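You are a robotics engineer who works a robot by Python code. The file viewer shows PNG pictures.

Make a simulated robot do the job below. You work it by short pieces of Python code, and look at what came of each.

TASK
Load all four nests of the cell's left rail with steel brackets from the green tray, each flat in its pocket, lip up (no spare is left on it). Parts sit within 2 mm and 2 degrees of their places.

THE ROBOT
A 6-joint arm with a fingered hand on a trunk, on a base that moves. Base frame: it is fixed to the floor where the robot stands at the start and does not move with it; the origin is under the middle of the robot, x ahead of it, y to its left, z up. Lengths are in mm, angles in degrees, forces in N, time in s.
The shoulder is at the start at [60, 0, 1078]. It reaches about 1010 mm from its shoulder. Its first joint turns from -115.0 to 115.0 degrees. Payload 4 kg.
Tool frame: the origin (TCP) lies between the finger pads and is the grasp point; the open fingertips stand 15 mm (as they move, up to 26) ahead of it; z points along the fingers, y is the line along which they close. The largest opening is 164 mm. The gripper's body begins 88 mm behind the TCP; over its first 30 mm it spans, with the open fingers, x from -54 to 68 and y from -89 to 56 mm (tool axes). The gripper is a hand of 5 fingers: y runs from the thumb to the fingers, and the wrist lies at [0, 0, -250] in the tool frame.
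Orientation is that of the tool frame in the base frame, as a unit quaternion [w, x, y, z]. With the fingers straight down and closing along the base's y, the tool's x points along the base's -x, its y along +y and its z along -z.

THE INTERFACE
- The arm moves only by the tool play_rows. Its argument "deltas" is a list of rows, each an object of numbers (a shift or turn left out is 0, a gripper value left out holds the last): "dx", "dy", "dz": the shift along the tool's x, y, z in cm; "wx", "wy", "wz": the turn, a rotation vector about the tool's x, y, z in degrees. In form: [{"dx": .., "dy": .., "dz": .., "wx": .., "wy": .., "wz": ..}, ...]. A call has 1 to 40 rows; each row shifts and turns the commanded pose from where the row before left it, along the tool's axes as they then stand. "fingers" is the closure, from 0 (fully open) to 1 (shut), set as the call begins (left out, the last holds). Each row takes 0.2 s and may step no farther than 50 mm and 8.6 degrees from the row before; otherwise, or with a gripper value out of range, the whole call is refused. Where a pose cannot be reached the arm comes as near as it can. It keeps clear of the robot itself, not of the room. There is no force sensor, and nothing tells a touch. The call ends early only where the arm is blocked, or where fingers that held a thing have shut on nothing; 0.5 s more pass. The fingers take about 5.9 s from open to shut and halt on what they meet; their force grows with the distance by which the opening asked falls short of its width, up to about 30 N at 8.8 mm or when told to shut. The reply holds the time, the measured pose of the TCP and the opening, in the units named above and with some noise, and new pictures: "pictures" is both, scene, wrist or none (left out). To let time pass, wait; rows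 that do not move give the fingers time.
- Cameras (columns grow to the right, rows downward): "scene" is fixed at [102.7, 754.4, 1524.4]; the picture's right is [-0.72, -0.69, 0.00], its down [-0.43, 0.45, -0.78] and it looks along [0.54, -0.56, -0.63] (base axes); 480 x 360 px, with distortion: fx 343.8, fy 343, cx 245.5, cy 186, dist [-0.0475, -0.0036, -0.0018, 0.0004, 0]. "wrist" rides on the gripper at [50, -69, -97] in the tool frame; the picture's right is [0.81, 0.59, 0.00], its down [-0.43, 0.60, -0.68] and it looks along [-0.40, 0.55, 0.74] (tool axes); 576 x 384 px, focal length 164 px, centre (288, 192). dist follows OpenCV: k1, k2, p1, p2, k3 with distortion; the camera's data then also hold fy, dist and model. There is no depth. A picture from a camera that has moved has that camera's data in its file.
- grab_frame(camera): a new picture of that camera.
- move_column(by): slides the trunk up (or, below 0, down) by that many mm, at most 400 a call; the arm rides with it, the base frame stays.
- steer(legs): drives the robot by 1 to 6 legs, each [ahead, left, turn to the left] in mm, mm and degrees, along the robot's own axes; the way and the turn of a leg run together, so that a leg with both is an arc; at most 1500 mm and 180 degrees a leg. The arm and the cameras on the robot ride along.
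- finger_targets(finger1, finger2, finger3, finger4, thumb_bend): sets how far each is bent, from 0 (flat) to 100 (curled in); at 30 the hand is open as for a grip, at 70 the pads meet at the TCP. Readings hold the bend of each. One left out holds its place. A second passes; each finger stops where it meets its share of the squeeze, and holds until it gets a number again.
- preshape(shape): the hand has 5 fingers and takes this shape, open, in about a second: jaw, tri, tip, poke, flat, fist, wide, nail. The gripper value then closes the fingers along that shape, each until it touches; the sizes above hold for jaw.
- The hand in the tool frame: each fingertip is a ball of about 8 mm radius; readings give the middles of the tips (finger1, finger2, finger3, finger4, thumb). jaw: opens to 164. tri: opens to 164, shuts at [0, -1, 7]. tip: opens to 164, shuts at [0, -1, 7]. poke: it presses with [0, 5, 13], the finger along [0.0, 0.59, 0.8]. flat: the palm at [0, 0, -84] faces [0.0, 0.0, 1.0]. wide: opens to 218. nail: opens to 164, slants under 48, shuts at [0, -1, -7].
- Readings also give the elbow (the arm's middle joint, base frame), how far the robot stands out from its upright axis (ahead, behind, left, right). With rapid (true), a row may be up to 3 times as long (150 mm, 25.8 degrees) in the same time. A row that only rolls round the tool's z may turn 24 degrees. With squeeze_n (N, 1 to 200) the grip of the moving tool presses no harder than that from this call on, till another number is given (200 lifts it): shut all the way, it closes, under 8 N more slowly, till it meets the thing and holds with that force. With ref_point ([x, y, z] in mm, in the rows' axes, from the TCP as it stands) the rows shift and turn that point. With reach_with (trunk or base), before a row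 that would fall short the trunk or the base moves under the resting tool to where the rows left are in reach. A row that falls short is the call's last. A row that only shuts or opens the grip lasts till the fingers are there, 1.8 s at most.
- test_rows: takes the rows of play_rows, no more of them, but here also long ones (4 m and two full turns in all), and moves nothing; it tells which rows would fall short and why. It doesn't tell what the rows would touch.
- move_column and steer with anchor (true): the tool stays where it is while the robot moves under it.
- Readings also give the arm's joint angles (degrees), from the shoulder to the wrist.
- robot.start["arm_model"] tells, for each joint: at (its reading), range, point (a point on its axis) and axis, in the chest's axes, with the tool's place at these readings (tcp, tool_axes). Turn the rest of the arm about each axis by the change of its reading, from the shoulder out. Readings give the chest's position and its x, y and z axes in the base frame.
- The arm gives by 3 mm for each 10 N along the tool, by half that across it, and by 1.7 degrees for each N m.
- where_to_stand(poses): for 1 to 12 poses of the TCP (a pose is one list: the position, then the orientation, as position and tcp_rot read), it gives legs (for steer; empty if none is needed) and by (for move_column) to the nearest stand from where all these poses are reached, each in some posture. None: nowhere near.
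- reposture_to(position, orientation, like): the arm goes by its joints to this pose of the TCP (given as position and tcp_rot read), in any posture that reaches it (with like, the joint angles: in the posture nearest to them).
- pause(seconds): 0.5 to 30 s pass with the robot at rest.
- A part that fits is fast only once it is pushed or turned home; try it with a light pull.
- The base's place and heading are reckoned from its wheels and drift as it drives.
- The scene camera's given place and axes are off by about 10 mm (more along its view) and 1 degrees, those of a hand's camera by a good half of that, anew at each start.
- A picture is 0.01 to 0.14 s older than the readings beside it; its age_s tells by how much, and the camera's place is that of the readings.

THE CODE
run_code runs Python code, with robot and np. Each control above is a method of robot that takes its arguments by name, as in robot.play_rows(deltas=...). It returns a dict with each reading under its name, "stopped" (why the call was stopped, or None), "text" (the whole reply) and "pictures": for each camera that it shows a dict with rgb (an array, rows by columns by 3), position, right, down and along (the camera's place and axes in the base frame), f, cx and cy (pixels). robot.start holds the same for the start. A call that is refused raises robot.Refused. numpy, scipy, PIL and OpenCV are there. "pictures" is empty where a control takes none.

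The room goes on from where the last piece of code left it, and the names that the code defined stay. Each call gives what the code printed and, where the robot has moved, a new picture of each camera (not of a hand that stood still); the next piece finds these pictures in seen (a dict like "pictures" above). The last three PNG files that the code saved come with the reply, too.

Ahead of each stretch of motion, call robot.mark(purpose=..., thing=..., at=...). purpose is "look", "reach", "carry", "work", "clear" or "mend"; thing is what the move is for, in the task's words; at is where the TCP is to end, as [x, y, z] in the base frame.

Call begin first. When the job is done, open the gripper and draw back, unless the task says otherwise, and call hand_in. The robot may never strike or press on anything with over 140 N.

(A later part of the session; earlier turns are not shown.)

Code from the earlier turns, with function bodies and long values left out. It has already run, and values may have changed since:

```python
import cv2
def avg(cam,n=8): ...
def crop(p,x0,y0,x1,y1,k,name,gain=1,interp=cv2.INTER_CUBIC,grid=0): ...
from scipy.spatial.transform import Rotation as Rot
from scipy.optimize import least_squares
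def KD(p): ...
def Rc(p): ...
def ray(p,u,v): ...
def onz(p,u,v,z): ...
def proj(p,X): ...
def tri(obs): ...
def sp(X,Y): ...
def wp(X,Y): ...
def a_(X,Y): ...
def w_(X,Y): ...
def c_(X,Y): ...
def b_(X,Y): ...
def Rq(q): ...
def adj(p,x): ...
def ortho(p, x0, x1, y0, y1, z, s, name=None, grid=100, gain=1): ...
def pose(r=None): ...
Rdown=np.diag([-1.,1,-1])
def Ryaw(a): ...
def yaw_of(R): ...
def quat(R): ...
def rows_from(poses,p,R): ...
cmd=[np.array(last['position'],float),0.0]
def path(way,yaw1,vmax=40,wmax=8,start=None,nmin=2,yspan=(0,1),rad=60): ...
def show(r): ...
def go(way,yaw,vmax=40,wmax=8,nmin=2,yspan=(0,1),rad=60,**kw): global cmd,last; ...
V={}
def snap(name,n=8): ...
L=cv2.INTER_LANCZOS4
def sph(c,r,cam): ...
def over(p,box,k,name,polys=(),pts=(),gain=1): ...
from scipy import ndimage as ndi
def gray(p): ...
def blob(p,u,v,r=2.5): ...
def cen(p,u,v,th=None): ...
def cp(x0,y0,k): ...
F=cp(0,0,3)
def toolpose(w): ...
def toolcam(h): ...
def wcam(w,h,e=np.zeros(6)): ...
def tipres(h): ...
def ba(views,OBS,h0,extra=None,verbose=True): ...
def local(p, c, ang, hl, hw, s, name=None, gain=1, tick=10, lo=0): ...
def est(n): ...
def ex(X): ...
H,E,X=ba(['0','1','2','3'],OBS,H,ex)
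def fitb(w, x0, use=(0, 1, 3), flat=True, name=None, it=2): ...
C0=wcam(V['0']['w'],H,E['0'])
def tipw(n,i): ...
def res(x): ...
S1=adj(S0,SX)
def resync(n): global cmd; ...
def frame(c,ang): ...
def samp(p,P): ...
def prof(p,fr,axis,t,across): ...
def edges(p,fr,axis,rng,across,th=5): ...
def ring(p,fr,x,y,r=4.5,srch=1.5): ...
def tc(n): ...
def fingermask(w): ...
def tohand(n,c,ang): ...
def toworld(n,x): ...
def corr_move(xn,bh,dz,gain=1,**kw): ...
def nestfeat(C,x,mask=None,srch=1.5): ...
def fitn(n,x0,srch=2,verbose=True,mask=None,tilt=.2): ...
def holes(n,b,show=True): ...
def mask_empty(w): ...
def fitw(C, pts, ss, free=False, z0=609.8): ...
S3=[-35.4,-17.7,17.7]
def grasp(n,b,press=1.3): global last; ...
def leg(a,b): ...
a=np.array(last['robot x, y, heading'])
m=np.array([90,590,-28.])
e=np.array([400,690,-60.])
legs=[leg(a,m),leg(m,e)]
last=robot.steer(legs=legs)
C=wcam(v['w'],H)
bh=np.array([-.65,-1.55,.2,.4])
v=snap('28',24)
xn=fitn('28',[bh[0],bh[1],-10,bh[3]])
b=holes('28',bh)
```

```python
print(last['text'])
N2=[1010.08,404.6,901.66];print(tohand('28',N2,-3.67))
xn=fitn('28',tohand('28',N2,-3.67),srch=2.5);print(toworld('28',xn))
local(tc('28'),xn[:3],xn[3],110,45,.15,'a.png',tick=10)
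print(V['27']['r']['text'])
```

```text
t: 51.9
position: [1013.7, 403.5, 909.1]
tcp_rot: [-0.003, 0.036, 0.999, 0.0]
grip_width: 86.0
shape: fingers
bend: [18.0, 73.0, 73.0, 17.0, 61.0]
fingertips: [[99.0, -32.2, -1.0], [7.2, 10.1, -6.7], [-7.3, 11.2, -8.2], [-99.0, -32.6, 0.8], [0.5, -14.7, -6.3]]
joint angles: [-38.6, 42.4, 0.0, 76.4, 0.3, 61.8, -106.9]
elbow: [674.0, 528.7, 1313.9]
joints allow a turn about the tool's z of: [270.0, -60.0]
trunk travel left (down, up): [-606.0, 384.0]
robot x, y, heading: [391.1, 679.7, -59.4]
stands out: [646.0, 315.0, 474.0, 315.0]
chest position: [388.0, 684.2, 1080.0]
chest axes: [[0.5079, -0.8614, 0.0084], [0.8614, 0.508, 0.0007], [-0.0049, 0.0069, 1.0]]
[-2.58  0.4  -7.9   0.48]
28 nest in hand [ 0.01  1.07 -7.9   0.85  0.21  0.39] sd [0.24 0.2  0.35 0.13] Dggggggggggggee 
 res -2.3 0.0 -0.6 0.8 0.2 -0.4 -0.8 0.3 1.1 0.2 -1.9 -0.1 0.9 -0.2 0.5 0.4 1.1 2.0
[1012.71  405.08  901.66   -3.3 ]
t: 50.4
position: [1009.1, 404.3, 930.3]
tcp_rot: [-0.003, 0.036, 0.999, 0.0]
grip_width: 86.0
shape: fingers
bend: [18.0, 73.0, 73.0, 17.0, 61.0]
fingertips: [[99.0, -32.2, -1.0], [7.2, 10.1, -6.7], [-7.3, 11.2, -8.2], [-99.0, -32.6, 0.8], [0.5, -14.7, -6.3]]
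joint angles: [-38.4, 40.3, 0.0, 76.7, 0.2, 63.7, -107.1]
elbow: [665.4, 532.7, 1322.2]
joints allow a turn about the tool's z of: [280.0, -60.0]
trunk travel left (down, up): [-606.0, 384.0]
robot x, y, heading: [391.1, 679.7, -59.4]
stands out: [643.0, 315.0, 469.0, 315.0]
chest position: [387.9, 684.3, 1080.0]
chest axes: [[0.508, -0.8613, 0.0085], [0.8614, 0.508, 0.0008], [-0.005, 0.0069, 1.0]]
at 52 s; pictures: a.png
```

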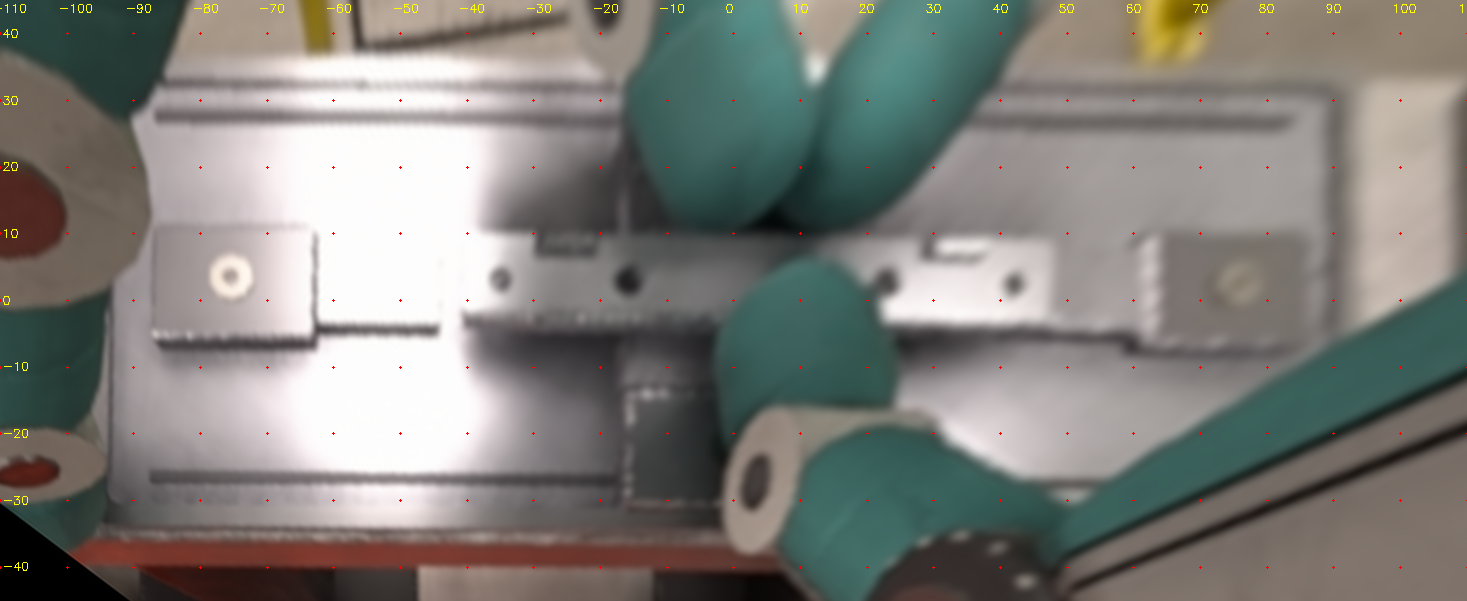

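```python
def fingermask(w):
    r=w['rgb'];m=ndi.binary_closing((r[...,1]-r[...,0])>7,iterations=3).astype(np.uint8)
    cv2.fillPoly(m,[np.array([[232,207],[331,149],[342,167],[248,217]]),np.array([[160,130],[205,130],[255,145],[270,163],[262,185],[205,195],[205,384],[0,384]])],1)
    return ndi.binary_dilation(m,iterations=2)
def fitn(n,x0,srch=2,verbose=True,mask=None,tilt=.15):
    C=tc(n);x=np.array(x0,float)[:4]
    up=Rdown@est(n)[1].T@[0,0,1];t0=np.degrees([-up[1],up[0]])
    for it in range(3):
        Fs=nestfeat(C,x,mask,srch=srch if it==0 else .8)
        if it==0 and sum(k[0] in 'ADBC' for k in Fs)>1: Fs=[k for k in Fs if k[0]!='e']
        def f(x):
            c,R=frame(x[:3],x[3]);R=R@Rot.from_rotvec(np.radians([x[4],x[5],0])).as_matrix();o=[]
            for nm,q,uv,s in Fs:
                O,d=ray(C,*uv);O=R.T@(O-c);d=R.T@d;e=(O+d*(q[2]-O[2])/d[2]-q)/s
                o+=[e[1]] if nm=='g' else [e[0]] if nm=='e' else list(e[:2])
            return np.r_[o,(x[4:]-t0)/tilt]
        s=least_squares(f,np.r_[x,t0],loss='soft_l1');x=s.x[:4]
    if verbose: print(n,'nest in hand',s.x,'t0',t0,'sd',np.sqrt(np.diag(np.linalg.pinv(s.jac.T@s.jac)))[:4],''.join(k[0] for k in Fs),'\n res',' '.join('%.1f'%a for a in s.fun))
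    return x
fitn('17',[.5,-1.6,-6.3,0]);fitn('18',[.3,-1.6,-4.4,-.5]);fitn('19',[.5,-1.4,-3.8,-.5]);fitn('27',[2.35,.8,-28.6,.44])
xn=fitn('28',tohand('28',N2,-3.67));print(toworld('28',xn))
```

```text
17 nest in hand [ 0.43 -1.73 -6.23 -0.13  0.1  -0.11] t0 [ 0.18 -0.12] sd [0.12 0.1  0.14 0.09] ADgggggggggggggeeee 
 res -0.2 0.9 -0.1 0.4 -1.0 -0.4 0.2 0.5 0.5 -0.2 -0.3 0.5 0.4 -1.4 -0.6 -0.0 0.2 0.6 -0.6 0.3 0.3 -0.5 0.1
18 nest in hand [ 0.11 -1.68 -4.35 -0.57  0.04  0.19] t0 [0.05 0.15] sd [0.12 0.12 0.15 0.1 ] ADggggggggggggeeee 
 res -0.4 0.6 -0.8 0.7 -1.9 -0.5 0.3 0.4 0.2 -0.3 -0.4 0.6 0.5 -0.4 0.1 -0.3 0.4 -0.4 0.7 1.0 -0.1 0.3
19 nest in hand [ 0.42 -1.4  -3.86 -0.66  0.08  0.01] t0 [ 0.12 -0.07] sd [0.12 0.11 0.14 0.1 ] ADggggggggggggeeee 
 res -0.3 0.9 -0.4 1.0 -1.5 -0.5 0.5 0.1 0.1 -0.3 -0.3 0.7 0.1 -0.3 -0.3 0.0 0.5 -0.5 0.7 0.2 -0.3 0.6
27 nest in hand [  2.35   0.8  -28.7    0.35  -0.01  -0.25] t0 [-0.02 -0.26] sd [0.12 0.11 0.17 0.11] ADsggggggggeeee 
 res -0.5 0.7 -0.4 0.2 0.7 0.9 -0.3 -0.1 -0.2 -0.3 -0.1 -0.0 0.4 -0.3 -1.1 0.0 1.0 0.2 0.1 0.1
28 nest in hand [-2.54  0.44 -7.09  0.34 -0.07 -0.16] t0 [-0.03 -0.21] sd [0.13 0.1  0.14 0.1 ] ADgggggggggggggee 
 res -0.0 0.6 0.1 0.7 -1.5 0.1 0.3 0.2 0.1 -0.3 0.1 0.8 0.2 -2.0 -0.5 0.3 -0.3 -0.0 -0.0 -0.3 0.3
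[1010.12  404.64  902.47   -3.81]
at 52 s; pictures: none, as the robot has not moved
```

```python
bh=np.array([-.6,-1.45,0,.33])
corr_move(xn,bh,0,vmax=2)
v=snap('29',24)
xn=fitn('29',tohand('29',N2,-3.75));b=holes('29',bh)
local(tc('29'),bh[:3],bh[3],55,14,.08,'a.png',tick=5)
```

```text
move [-1.81  2.02  0.  ] 0.013869030108469016
2 rows
{'stopped': None, 't': 52.7, 'position': [1012.1, 406.3, 908.7], 'grip_width': 86.0, 'joint angles': [-38.7, 42.0, 0.0, 77.2, 0.2, 61.4, -106.8], 'robot x, y, heading': [391.1, 679.7, -59.4], 'trunk travel left (down, up)': [-606.0, 384.0]}
yaw -4.13 z axis [-0.002, 0.0001, -1.0] tips [[99.0, -32.2, -1.0], [7.2, 10.1, -6.7], [-7.3, 11.2, -8.2], [-99.0, -32.6, 0.8], [0.5, -14.7, -6.3]]
29 nest in hand [-0.46 -1.05 -6.87  0.38 -0.01 -0.07] t0 [ 0.04 -0.02] sd [0.11 0.1  0.14 0.1 ] ADgggggggggggggeeee 
 res -0.2 0.7 0.1 1.2 -1.1 0.2 0.1 0.1 0.0 -0.0 0.2 0.8 -0.4 -1.5 -0.4 -0.2 0.4 -0.5 -0.2 1.0 0.2 -0.4 -0.4
29 holes [-35.48   0.27 -17.98  -0.26  18.07   0.16  35.28  -0.05] [0.23 0.16 0.4  0.11]
  bracket in hand [-0.72 -1.43 -0.01  0.18] [-0.4 -1.3  0.4  3.3  0.6 -0.8 -0.2 -0.1]
at 53 s; pictures: scene, wrist, a.png
```

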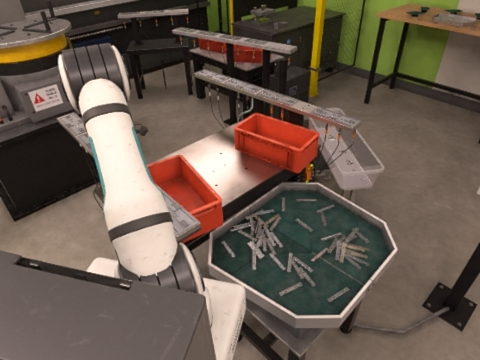

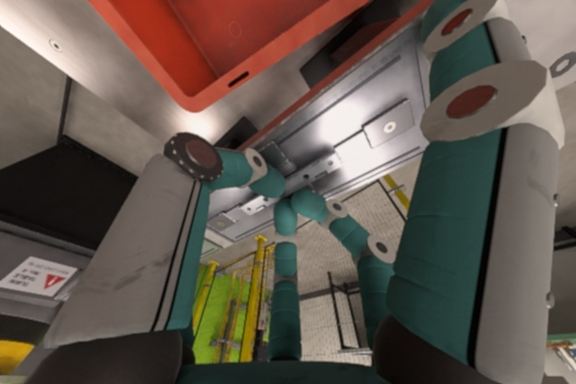

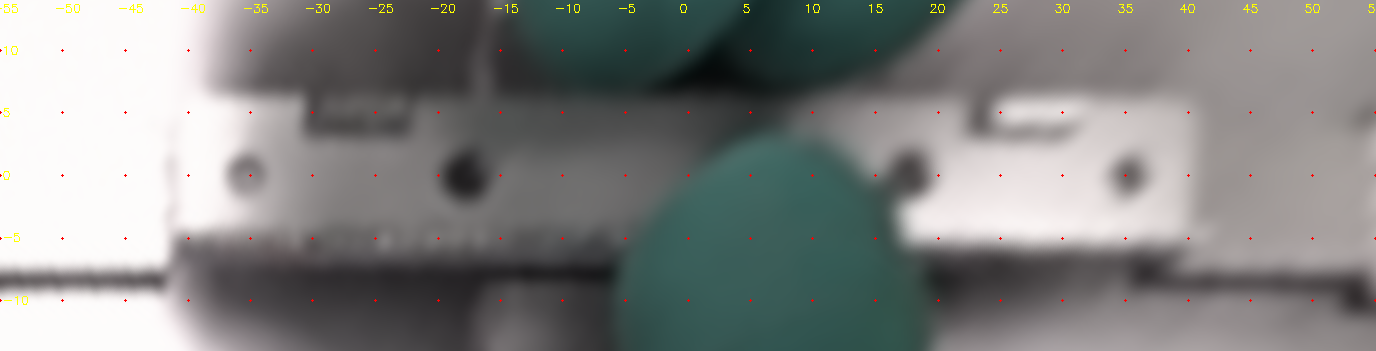

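```python
corr_move([bh[0],xn[1],0,bh[3]],bh,-3.2,gain=.8,vmax=2)
v=snap('30',24)
xn=fitn('30',tohand('30',N2,-3.75));b=holes('30',bh)
local(tc('30'),bh[:3],bh[3],55,14,.08,'a.png',tick=5)
```

```text
move [ 0.02  0.32 -3.2 ] 0.0
2 rows
{'stopped': None, 't': 53.5, 'position': [1011.7, 407.5, 905.9], 'grip_width': 89.4, 'joint angles': [-38.7, 42.0, 0.0, 77.6, 0.2, 60.7, -106.7], 'robot x, y, heading': [391.1, 679.7, -59.4], 'trunk travel left (down, up)': [-606.0, 384.0]}
yaw -4.13 z axis [0.004, -0.0001, -1.0] tips [[102.1, -33.1, -2.5], [7.2, 10.1, -6.7], [-7.3, 11.2, -8.2], [-101.7, -33.1, -0.8], [0.5, -14.7, -6.3]]
30 nest in hand [-0.4  -1.94 -4.36  0.3   0.17  0.11] t0 [0.18 0.12] sd [0.11 0.1  0.14 0.09] ADgggggggggggggeeee 
 res -0.1 0.6 0.0 0.4 -1.9 0.2 0.2 -0.1 -0.0 -0.0 1.1 0.6 -0.6 -2.4 -0.3 0.2 0.3 -0.5 -0.1 1.0 -0.0 -0.1 -0.1
30 holes [-35.45  -0.06 -17.95  -0.31  17.87  -0.06  35.15  -0.18] [0.08 0.15 0.42 0.14]
  bracket in hand [-0.63 -1.42 -0.26  0.23] [ 0.1 -0.5 -0.1  2.3  0.6 -0.6 -0.1 -0.2]
at 53 s; pictures: scene, wrist, a.png
```

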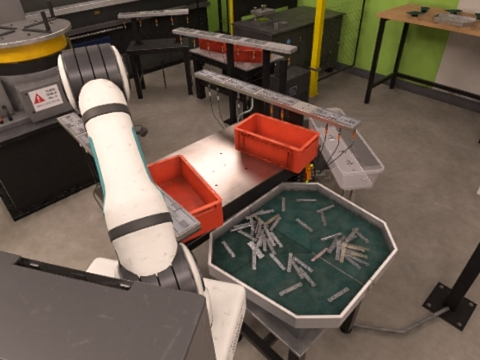

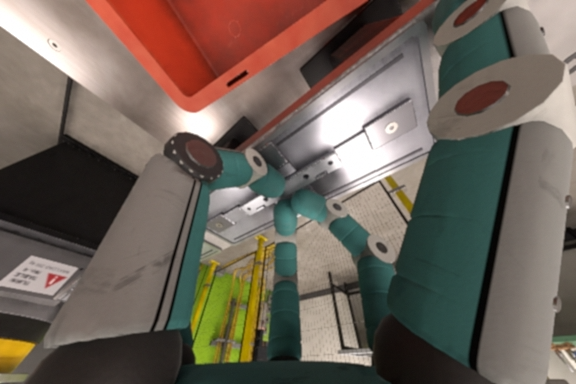

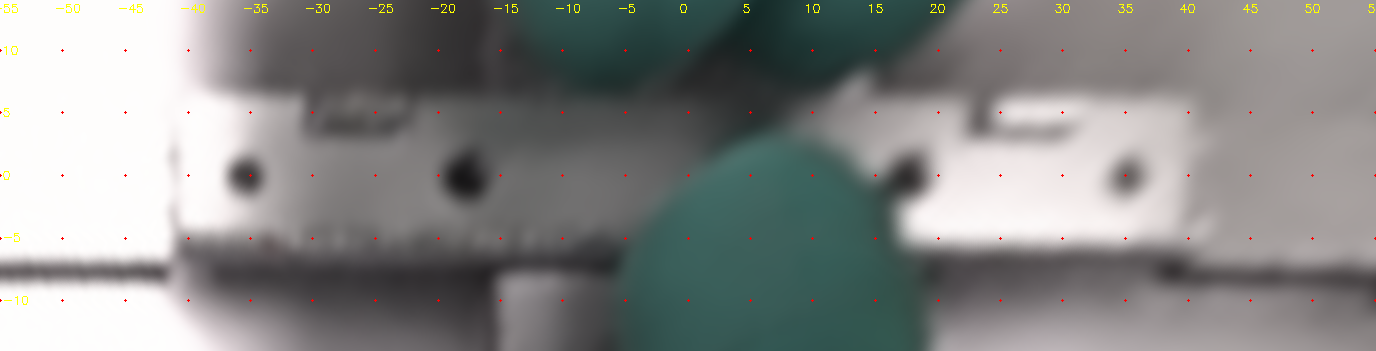

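```python
robot.mark(purpose='clear',thing='second steel bracket in the second nest',at=[1000,400,950])
last=robot.play_rows(deltas=[dict(dy=-0.035),{},{}],fingers=0.86,squeeze_n=9);cmd[0]=cmd[0]+Ryaw(cmd[1])@[0,-.35,0];show(last)
v=snap('31',24)
xn=fitn('31',tohand('31',N2,-3.75));b=holes('31',xn+[0,0,1.6,0]);print('bracket minus nest',b-xn)
crop(v['w'],200,90,420,250,7,'a.png',grid=20,interp=L)
local(tc('31'),xn[:3]+[0,0,1.5],xn[3],55,14,.08,'b.png',tick=5)
```

```text
{'stopped': None, 't': 55.0, 'position': [1011.8, 407.6, 905.7], 'grip_width': 23.5, 'joint angles': [-38.8, 42.2, 0.0, 77.3, 0.2, 61.1, -106.7], 'robot x, y, heading': [391.1, 679.7, -59.4], 'trunk travel left (down, up)': [-606.0, 384.0]}
yaw -4.01 z axis [-0.002, 0.0001, -1.0] tips [[112.3, -36.5, -10.3], [11.3, 16.2, -7.8], [-10.9, 15.0, -7.3], [-112.1, -35.5, -8.4], [-0.5, -19.9, -7.4]]
31 nest in hand [-0.33 -2.03 -4.03  0.35  0.01 -0.08] t0 [ 0.07 -0.07] sd [0.13 0.1  0.14 0.1 ] ADggggggggggggeee 
 res -0.4 0.6 0.1 0.9 -1.3 0.3 0.2 0.2 -0.2 -0.3 0.2 0.7 -0.7 -0.6 -0.0 0.2 -0.2 0.8 -0.1 -0.4 -0.1
31 holes [-35.92   0.08 -18.45  -0.01  17.5    0.66  35.     1.  ] [0.19 0.21 0.16 0.09]
  bracket in hand [-0.93 -1.67 -2.21  1.13] [ 0.2 -0.7 -0.4  2.8  1.2 -0.3 -0.2 -0.1]
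bracket minus nest [-0.6   0.36  1.82  0.77]
at 55 s; pictures: scene, wrist, a.png, b.png
```

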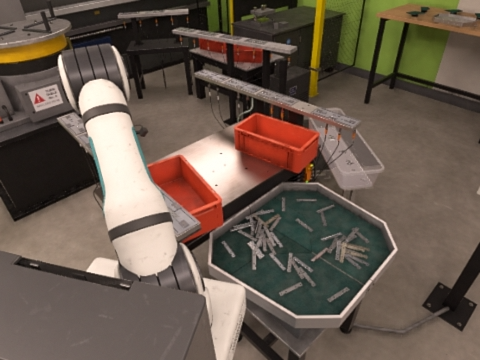

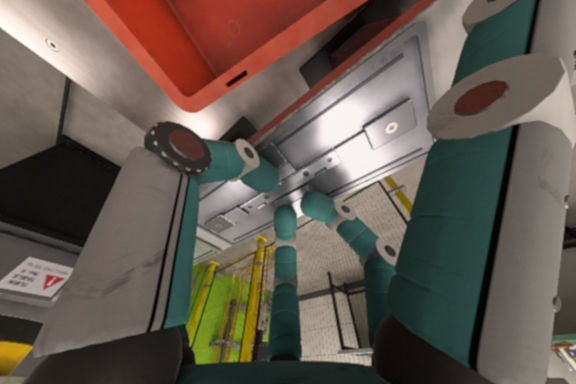

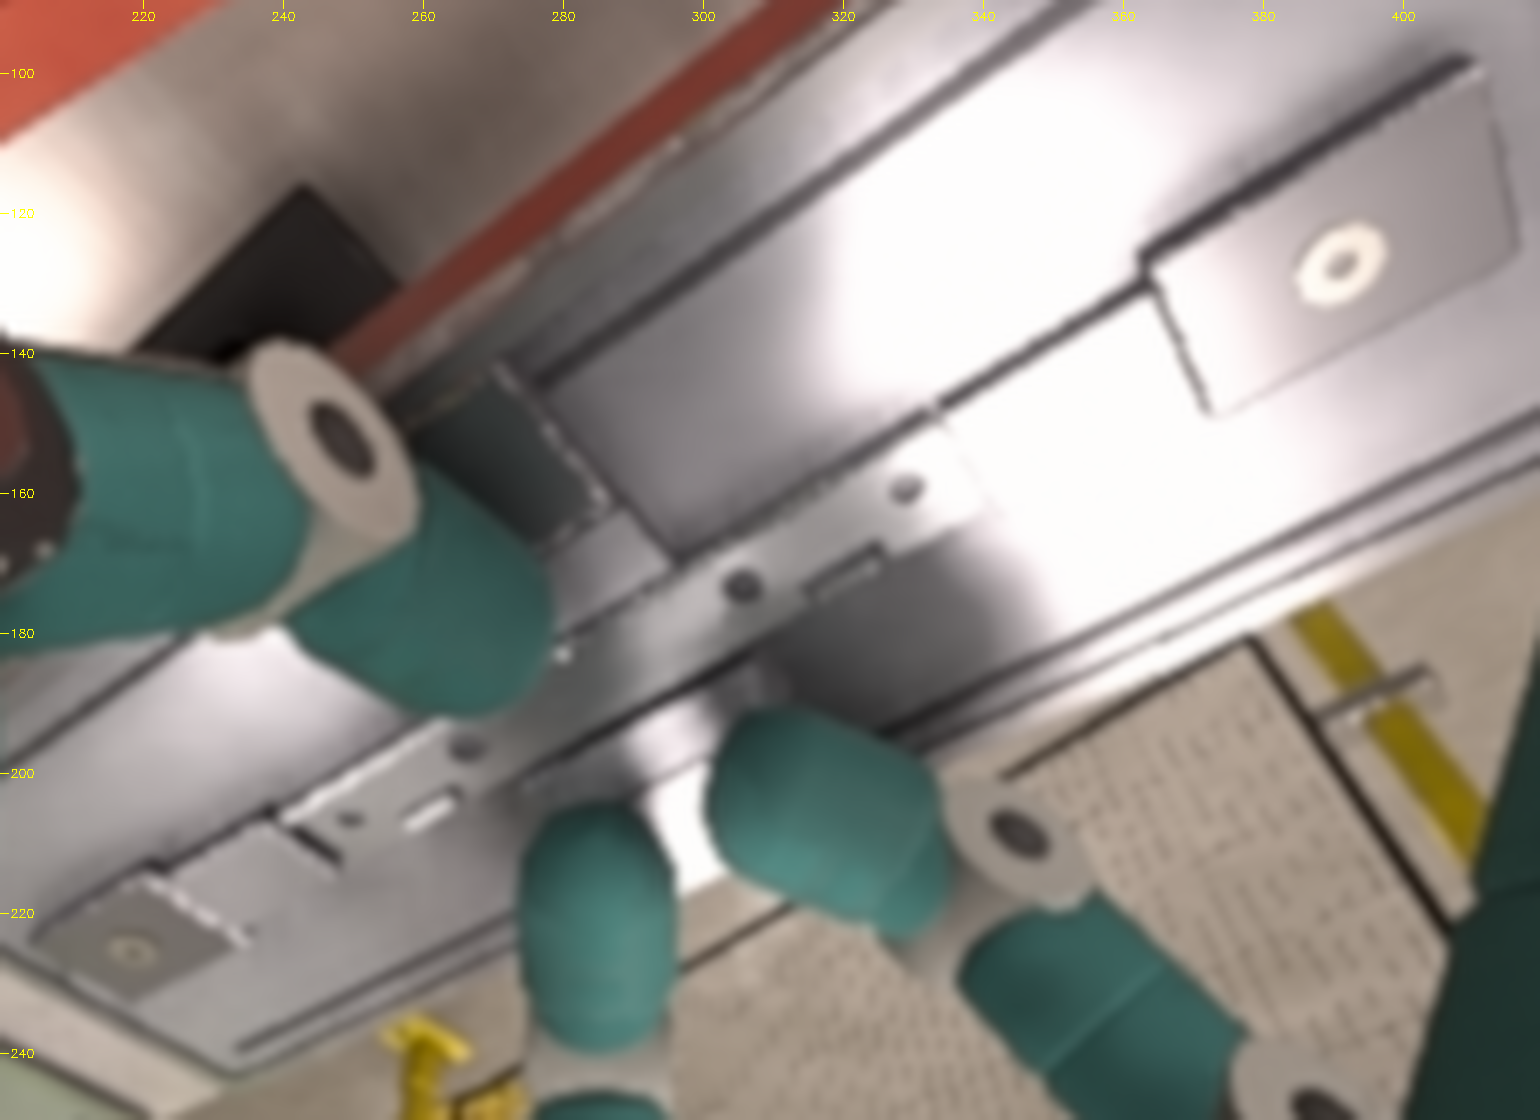

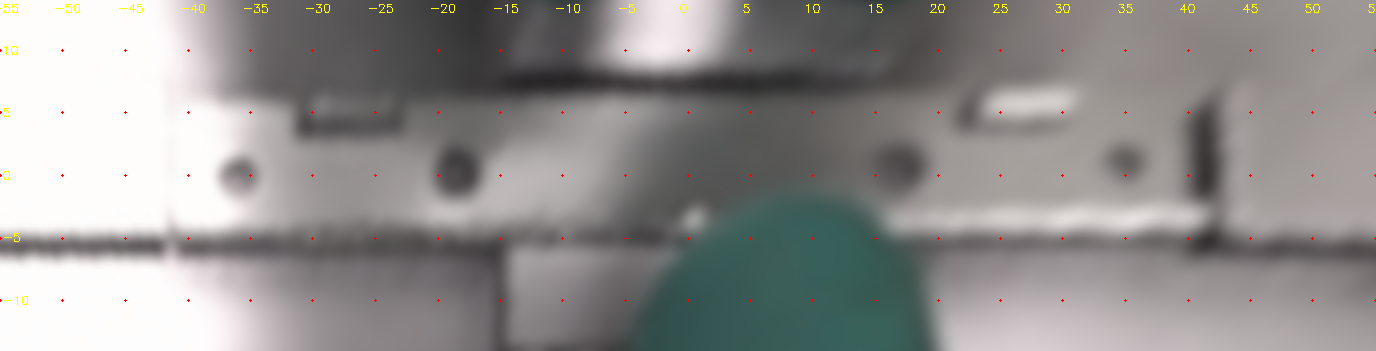

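```python
print('right bin top corner',tri([(S1,*F(905,448)),(C0,*F(712,515))]),'bottom',tri([(S1,*F(897,520)),(C0,*F(728,470))]))
print('left bin top corner',tri([(S1,*F(665,603)),(C0,*F(917,700))]),'bottom',tri([(S1,*F(668,672)),(C0,*F(912,650))]))
C=wcam(V['26']['w'],H);ortho(C,480,800,-120,330,610,.35,'a.png',50)
way=[[1008,405,965],[585,-5,955],[586,-28,672]]
print(robot.test_rows(deltas=path(way,-7.4,rad=110))['text'])
```

```text
right bin top corner (array([ 714.23, -138.52,  831.56]), [2.9, 2.9]) bottom (array([ 720.01, -135.98,  724.7 ]), [2.9, 2.9])
left bin top corner (array([719.22, 257.59, 829.55]), [2.8, 2.8]) bottom (array([721.02, 261.51, 732.54]), [1.7, 1.7])
every row is in reach
fingertips at the last pose, as now bent (base frame): [[474.0, -52.0, 679.0], [581.0, -12.0, 677.0], [602.0, -16.0, 677.0], [695.0, -79.0, 677.0], [587.0, -49.0, 677.0]]
at 55 s; pictures: scene, wrist, a.png
```

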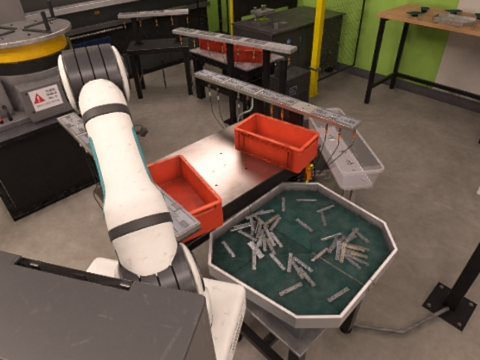

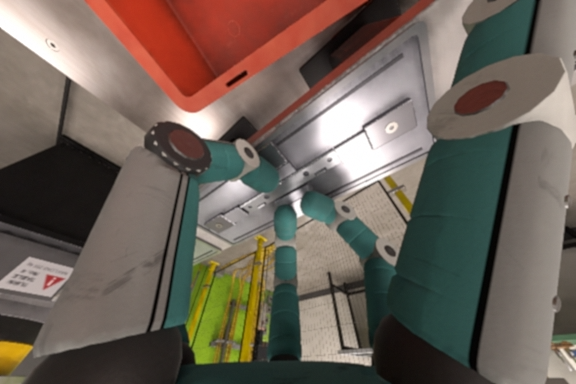

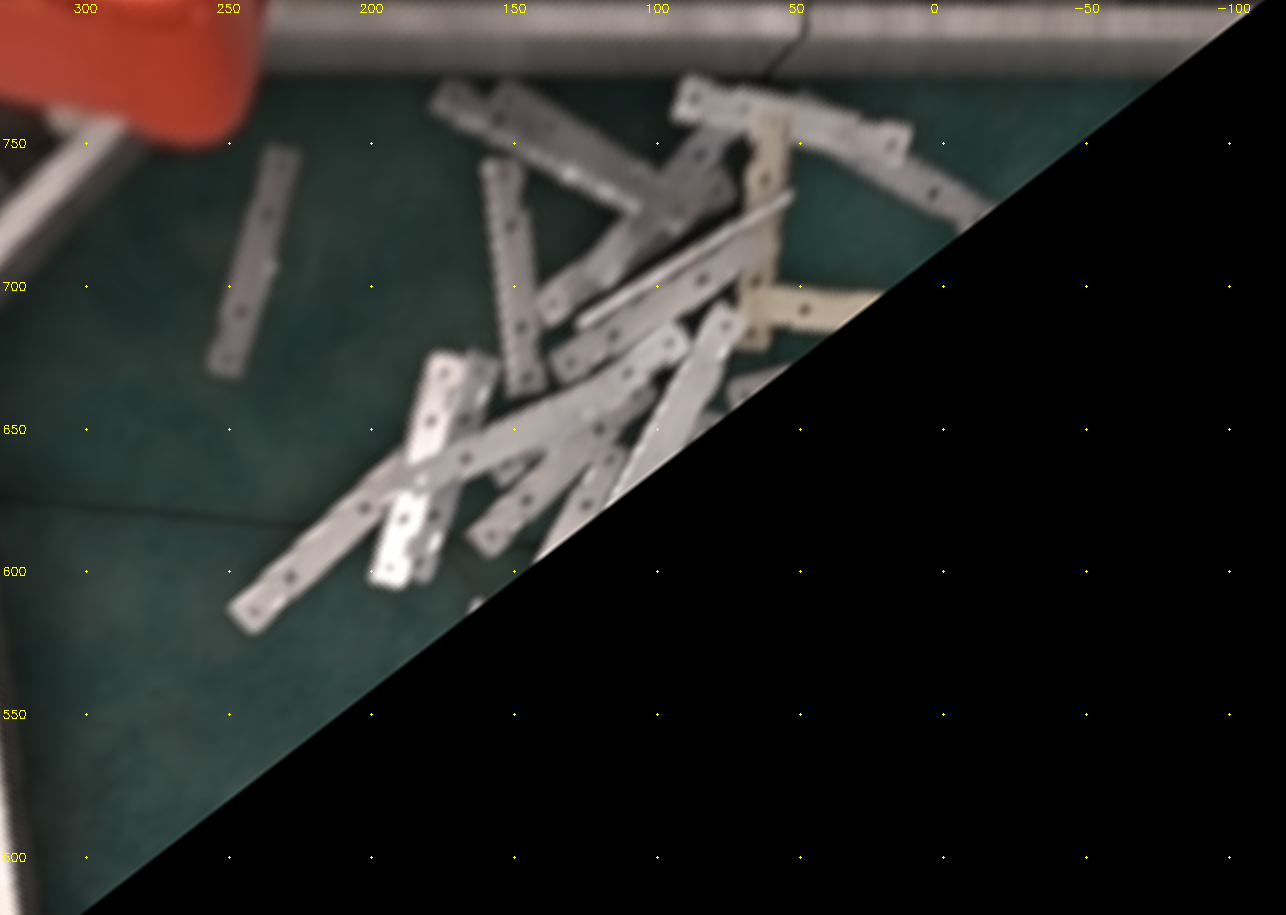

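```python
robot.mark(purpose='reach',thing='third steel bracket in the green tray',at=[588,-31,607])
go([cmd[0]+[0,0,55],[590,10,945],[583,-34,660]],-7.4,fingers=0.84,rad=110,vmax=45)
v=snap('32',24)
C=wcam(v['w'],H);ortho(C,440,760,-180,130,609.8,.3,'b.png',50)
local(C,[588,-32,609.8],-7.4,60,20,.085,'c.png',tick=5);print(est('32'))
```

```text
23 rows
{'stopped': None, 't': 59.9, 'position': [588.1, -31.9, 656.3], 'grip_width': 26.5, 'joint angles': [16.1, 75.3, 0.0, 54.9, -0.4, 50.3, -158.0], 'robot x, y, heading': [391.1, 679.7, -59.4], 'trunk travel left (down, up)': [-606.0, 384.0]}
yaw -7.34 z axis [-0.002, 0.0001, -1.0] tips [[113.2, -37.1, -10.9], [12.5, 17.4, -7.4], [-13.6, 16.8, -7.3], [-112.3, -37.2, -11.6], [-0.4, -21.3, -8.2]]
(array([585.2 , -33.38, 657.08]), array([[-0.99,  0.12, -0.  ],
       [ 0.12,  0.99,  0.  ],
       [ 0.  ,  0.  , -1.  ]]))
at 60 s; pictures: scene, wrist, b.png, c.png
```

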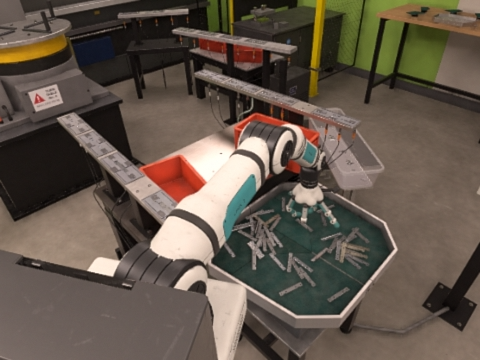

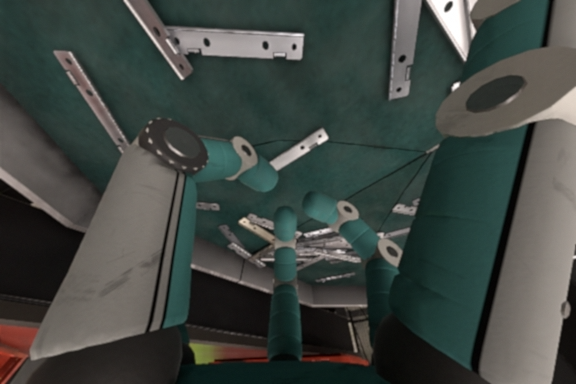

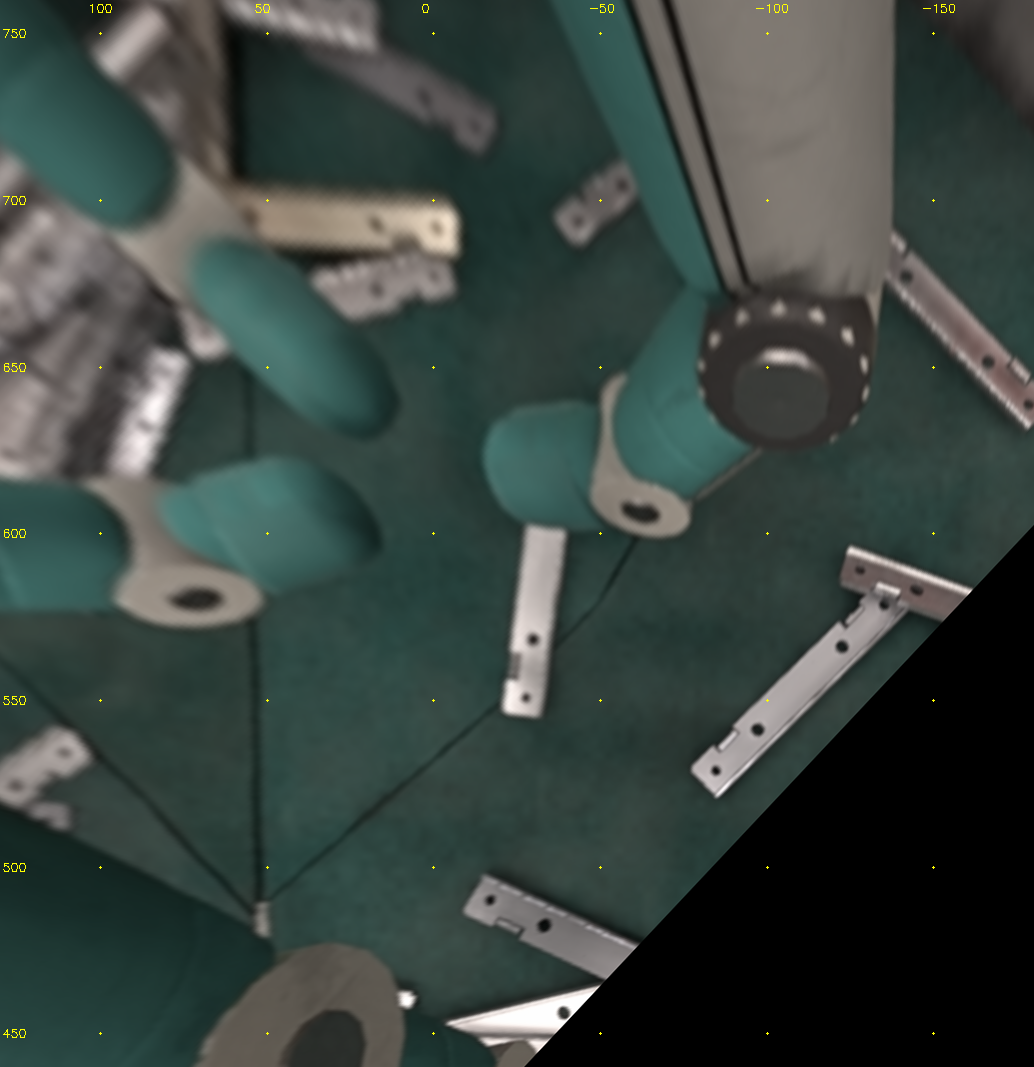

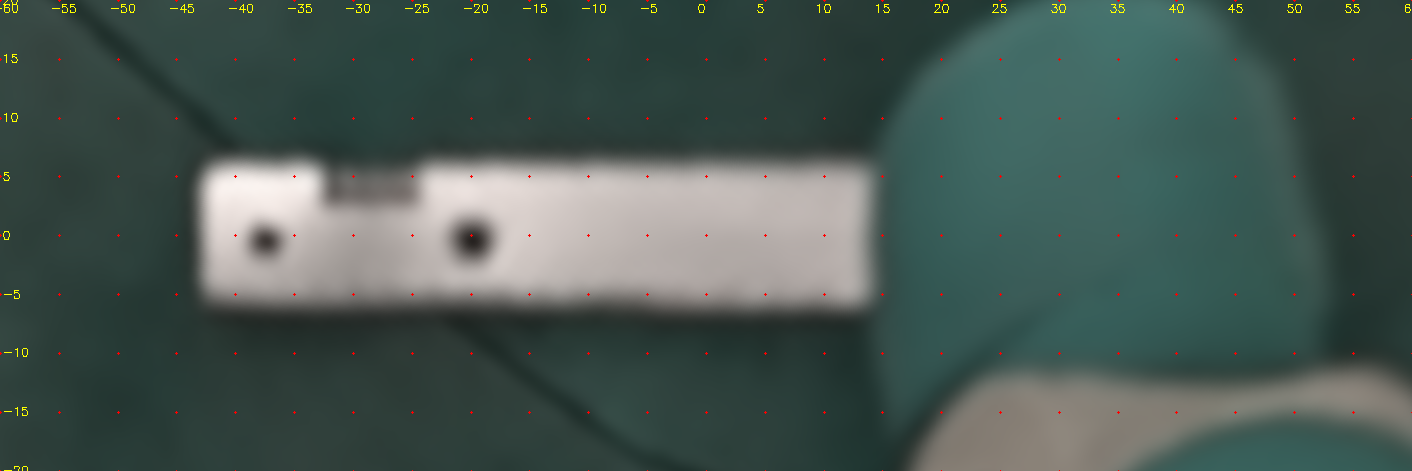

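```python
z9=fitw(C,[(529,-84.6),(541.2,-97.2),(566,-122.5)],S3,True)[2]
b6=np.array([585.9,-32.1,(z9+609.8)/2,-7.35]);p,R=est('32')
go([cmd[0]+np.array([586.1,-30.6,b6[2]+5])-p],-7.6,vmax=20)
v=snap('33',16)
b=tohand('33',b6[:3],b6[3]);print(b);b=holes('33',b)
local(tc('33'),b[:3],b[3],55,14,.08,'a.png',tick=5)
```

```text
[ 553.68 -109.84  609.77  -45.46] [ 0.5 -0.  -0.7  0.1  0.2 -0.1 -0. ]
4 rows
{'stopped': None, 't': 61.0, 'position': [588.3, -31.5, 614.0], 'grip_width': 26.5, 'joint angles': [16.1, 80.8, 0.0, 50.6, -0.4, 49.0, -157.6], 'robot x, y, heading': [391.1, 679.7, -59.4], 'trunk travel left (down, up)': [-606.0, 384.0]}
yaw -7.91 z axis [0.0, 0.0, -1.0] tips [[113.2, -37.1, -10.9], [12.5, 17.4, -7.4], [-13.6, 16.8, -7.3], [-112.3, -37.2, -11.6], [-0.4, -21.3, -8.2]]
[-0.66  0.62 -5.28  0.42]
33 holes [-34.52  -1.29 -17.1   -1.3   17.89  -1.41  35.19  -1.48] [0.14 0.18 0.07 0.1 ]
  bracket in hand [ 0.4   0.17 -6.69  0.26] [ 0.1  0.1 -0.2 -0.1  0.5 -0.4 -0.2  0.2]
at 61 s; pictures: scene, wrist, a.png
```

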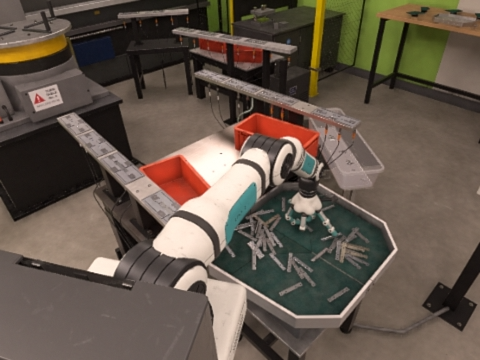

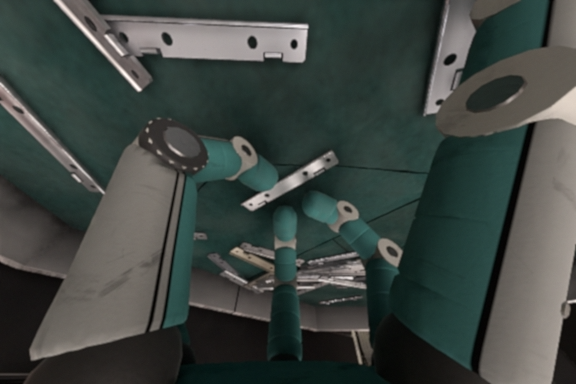

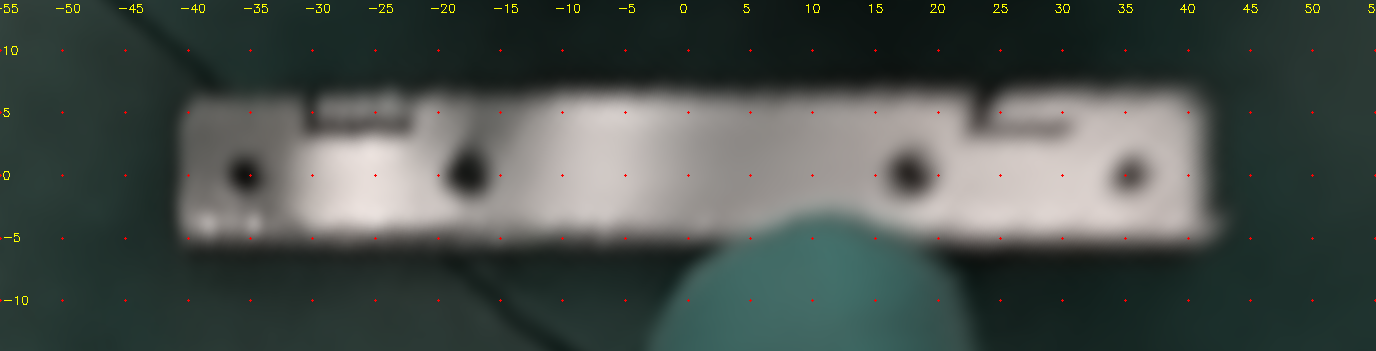

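```python
def grasp(n,b,press=1.8):
    global last
    corr_move(b,[b[0],-1.4,0,b[3]],b[2]-1.55-press,vmax=5,pictures='none')
    snap(n+'a',10);b=holes(n+'a',[b[0],-1.4,1.2,b[3]])
    if b[2]<1.05: print('not down');return b,False
    return shut(n,b)
def shut(n,b,ease=.6):
    global last
    last=robot.play_rows(deltas=[dict(dz=-ease/10),{},{},{}],fingers=1,squeeze_n=5);cmd[0]=cmd[0]+[0,0,ease];show(last)
    snap(n+'b',10);b=holes(n+'b',[b[0],-1.8,1.4,b[3]])
    return b,10<last['grip_width']<13.2
b,ok=grasp('34',b)
def lift(n,b,thing,at):
    robot.mark(purpose='carry',thing=thing,at=at)
    go([cmd[0]+[0,0,36]],cmd[1],vmax=8);v=snap(n,16);b=holes(n,b+[0,0,-.7,0]);print(last['bend'])
    local(tc(n),b[:3],b[3],55,14,.08,'a.png',tick=5);return b
if ok: b=lift('35',b,'third steel bracket to the third nest of the left rail',[1210,392,906])
```

```text
move [  0.21   1.55 -10.04] 0.0
4 rows
{'stopped': None, 't': 62.3, 'position': [588.5, -30.6, 607.0], 'grip_width': 27.1, 'joint angles': [15.9, 81.7, 0.0, 50.3, -0.6, 48.3, -157.3], 'robot x, y, heading': [391.1, 679.7, -59.4], 'trunk travel left (down, up)': [-606.0, 384.0]}
yaw -7.68 z axis [-0.0023, -0.0039, -1.0] tips [[113.7, -37.2, -12.2], [13.4, 15.9, -8.9], [-11.6, 15.5, -8.2], [-112.3, -37.2, -11.6], [-0.4, -21.3, -8.2]]
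34a holes [-36.01  -0.18 -18.28  -0.13  17.5   -0.18  35.23  -0.11] [0.09 0.11 0.07 0.09]
  bracket in hand [-0.3  -1.93  1.75  0.31] [ 0.4 -0.  -1.1  0.1  0.8 -0.1 -0.1 -0.1]
{'stopped': None, 't': 64.3, 'position': [588.6, -31.4, 607.2], 'grip_width': 10.9, 'joint angles': [15.9, 81.4, 0.0, 50.6, -0.8, 48.0, -157.0], 'robot x, y, heading': [391.1, 679.7, -59.4], 'trunk travel left (down, up)': [-606.0, 384.0]}
yaw -7.8 z axis [-0.0025, -0.0078, -1.0] tips [[110.2, -36.4, -8.1], [8.2, 11.0, -7.8], [-6.8, 11.7, -7.8], [-106.6, -33.9, -4.8], [0.3, -12.7, -7.5]]
34b holes [-35.54   0.55 -18.03   0.61  17.25   0.62  34.68   0.66] [0.09 0.09 0.22 0.08]
  bracket in hand [-0.37 -0.71  0.71  0.38] [ 0.3  0.1 -0.6 -0.   0.5 -0.2  0.   0. ]
8 rows
{'stopped': None, 't': 66.1, 'position': [588.1, -30.9, 640.3], 'grip_width': 10.8, 'joint angles': [16.0, 76.9, 0.0, 54.3, -0.4, 49.1, -157.5], 'robot x, y, heading': [391.1, 679.7, -59.4], 'trunk travel left (down, up)': [-606.0, 384.0]}
yaw -7.91 z axis [0.0, 0.0, -1.0] tips [[102.7, -32.3, -0.5], [8.2, 11.0, -7.8], [-8.2, 10.7, -8.5], [-96.9, -31.8, 2.2], [0.0, -13.2, -6.8]]
35 holes [-35.33   0.52 -17.52   0.26  18.6    0.07  36.23  -0.14] [0.17 0.13 0.16 0.1 ]
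  bracket in hand [-0.45 -1.21  0.98 -0.13] [ 0.1 -0.5 -0.2  0.9  0.8 -0.8 -0.1 -0. ]
[15.0, 73.0, 73.0, 18.0, 62.0]
at 66 s; pictures: scene, wrist, a.png
```

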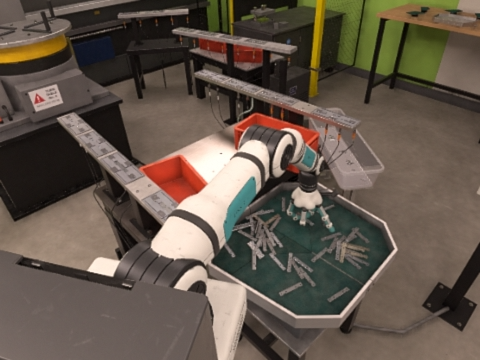

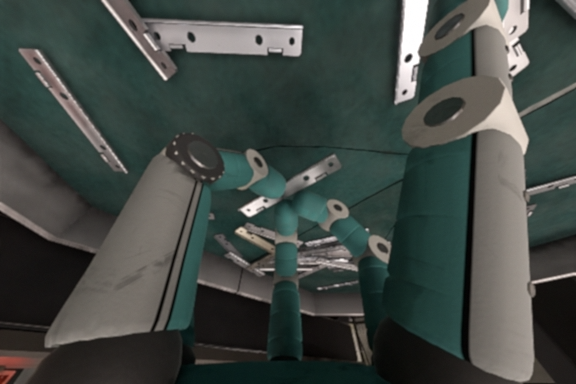

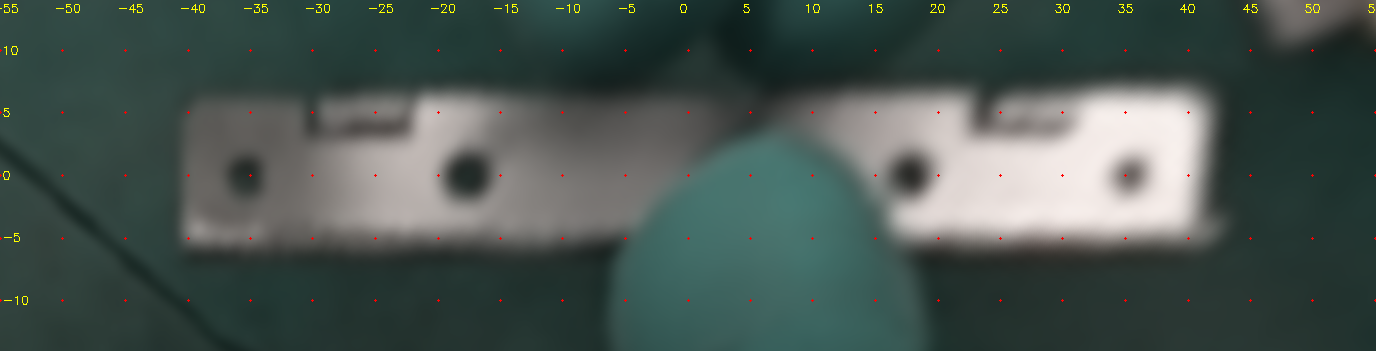

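```python
go([[592,-10,900],[700,190,985]],-7.6,pictures='none',rad=100)
a=np.array(last['robot x, y, heading']);m=np.array([595,826,-56.]);
last=robot.steer(legs=[leg(a,m)]);print(last['text'])
v=snap('36',16);b=holes('36',b);resync('36')
C=wcam(v['w'],H);ortho(C,600,1300,250,600,902,.6,'b.png',50)
ortho(C,200,1800,200,1500,0,1.5,'c.png',100)
```

```text
16 rows
{'stopped': None, 't': 69.7, 'position': [704.8, 190.0, 982.9], 'grip_width': 11.0, 'joint angles': [-2.6, 20.5, 0.0, 99.7, -0.2, 60.3, -139.1], 'robot x, y, heading': [391.1, 679.7, -59.4], 'trunk travel left (down, up)': [-606.0, 384.0]}
yaw -7.8 z axis [0.0, 0.0, -1.0] tips [[102.7, -32.3, -0.5], [8.2, 11.0, -7.8], [-8.2, 10.7, -8.5], [-96.9, -31.8, 2.2], [0.0, -13.2, -6.8]]
t: 71.9
position: [938.2, 350.4, 981.6]
tcp_rot: [-0.001, 0.04, 0.999, -0.001]
grip_width: 9.3
shape: nail
bend: [15.0, 75.0, 72.0, 18.0, 62.0]
fingertips: [[102.7, -32.3, -0.5], [5.6, 7.0, -8.8], [-7.8, 11.9, -7.2], [-96.9, -31.8, 2.2], [0.1, -11.4, -7.9]]
joint angles: [-2.5, 18.8, 0.0, 101.5, -0.1, 59.6, -139.1]
elbow: [718.7, 648.9, 1400.9]
trunk travel left (down, up): [-606.0, 384.0]
robot x, y, heading: [593.2, 819.0, -56.2]
stands out: [679.0, 317.0, 317.0, 308.0]
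chest position: [597.7, 819.7, 1081.5]
chest axes: [[0.5559, -0.8312, -0.0014], [0.8312, 0.5559, -0.0011], [0.0017, -0.0005, 1.0]]
36 holes [-35.32  -1.09 -16.77  -0.73  18.29   2.27  36.16  -0.02] [0.78 0.61 0.66 0.59]
  bracket in hand [-0.22 -2.15  1.75  0.88] [-0.8  0.7  1.6 -0.8 -3.  -2.2  0.1  0.8]
cmd [array([937.06, 350.67, 981.57]), np.float64(-4.566371569381987)]
at 72 s; pictures: scene, wrist, b.png, c.png
```

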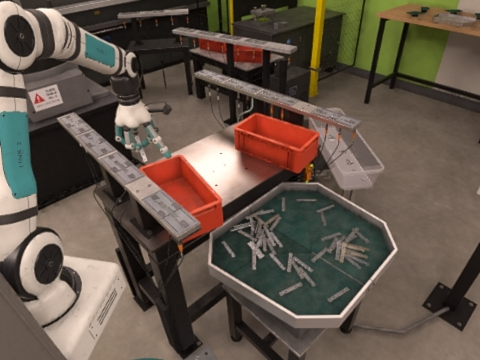

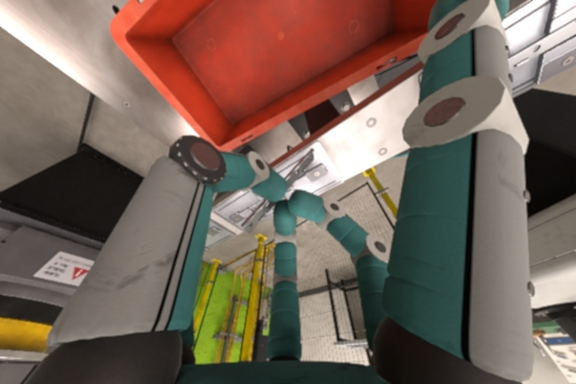

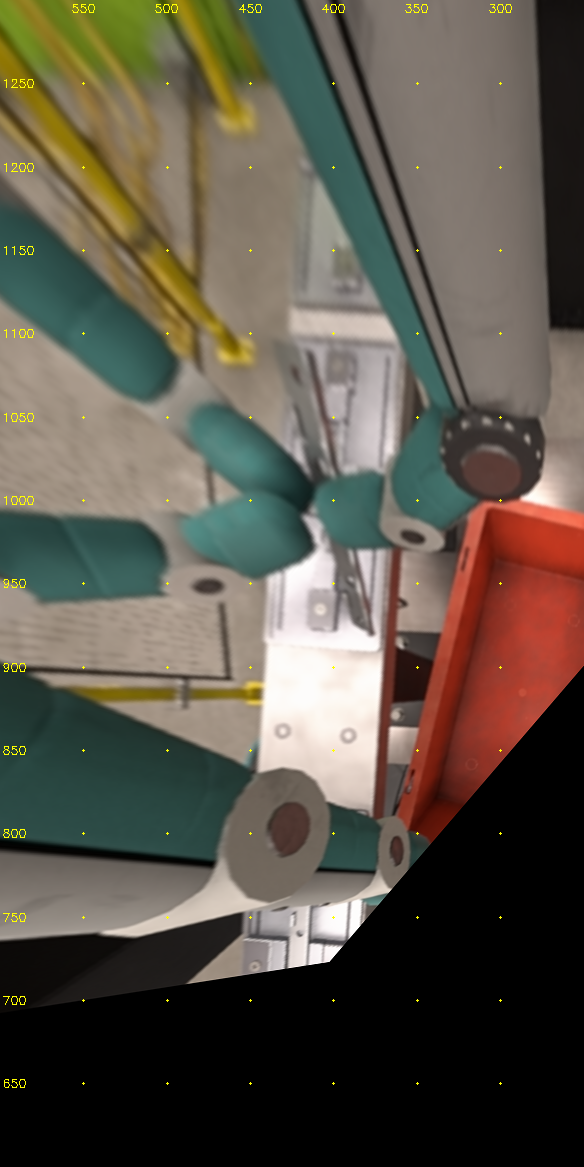

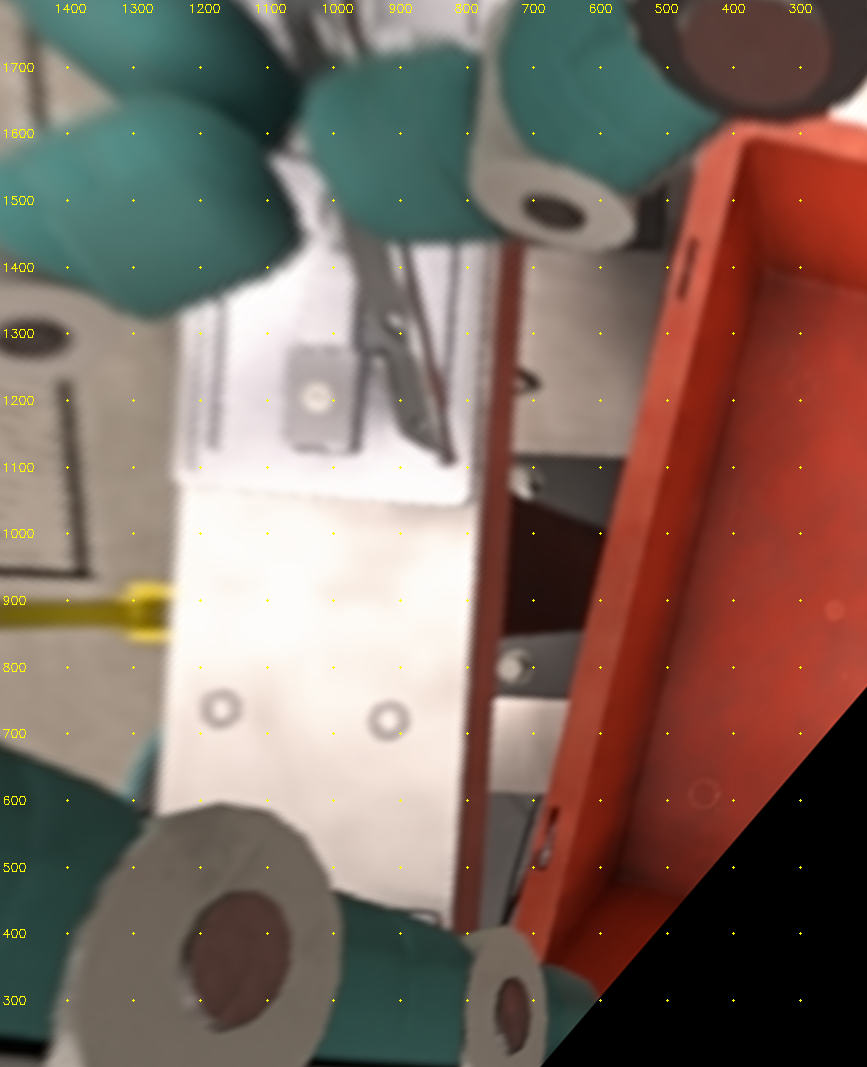

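```python
w=robot.grab_frame(camera='wrist')['pictures']['wrist']
print(robot.test_rows(deltas=[{}])['text'])
crop(V['36']['w'],220,125,350,245,10,'a.png',grid=10,interp=L,gain=1.2)
v=snap('37',24)
crop(v['w'],220,125,350,245,10,'b.png',grid=10,interp=L,gain=1.2)
crop(v['s'],100,100,185,185,12,'c.png',grid=10)
print(robot.test_rows(deltas=[{}])['text'])
```

```text
every row is in reach
fingertips at the last pose, as now bent (base frame): [[831.0, 328.0, 984.0], [930.0, 361.0, 992.0], [944.0, 364.0, 990.0], [1029.0, 313.0, 981.0], [934.0, 342.0, 991.0]]
every row is in reach
fingertips at the last pose, as now bent (base frame): [[831.0, 328.0, 984.0], [930.0, 361.0, 992.0], [944.0, 364.0, 990.0], [1029.0, 313.0, 981.0], [934.0, 342.0, 991.0]]
at 72 s; pictures: scene, wrist, a.png, b.png, c.png
```

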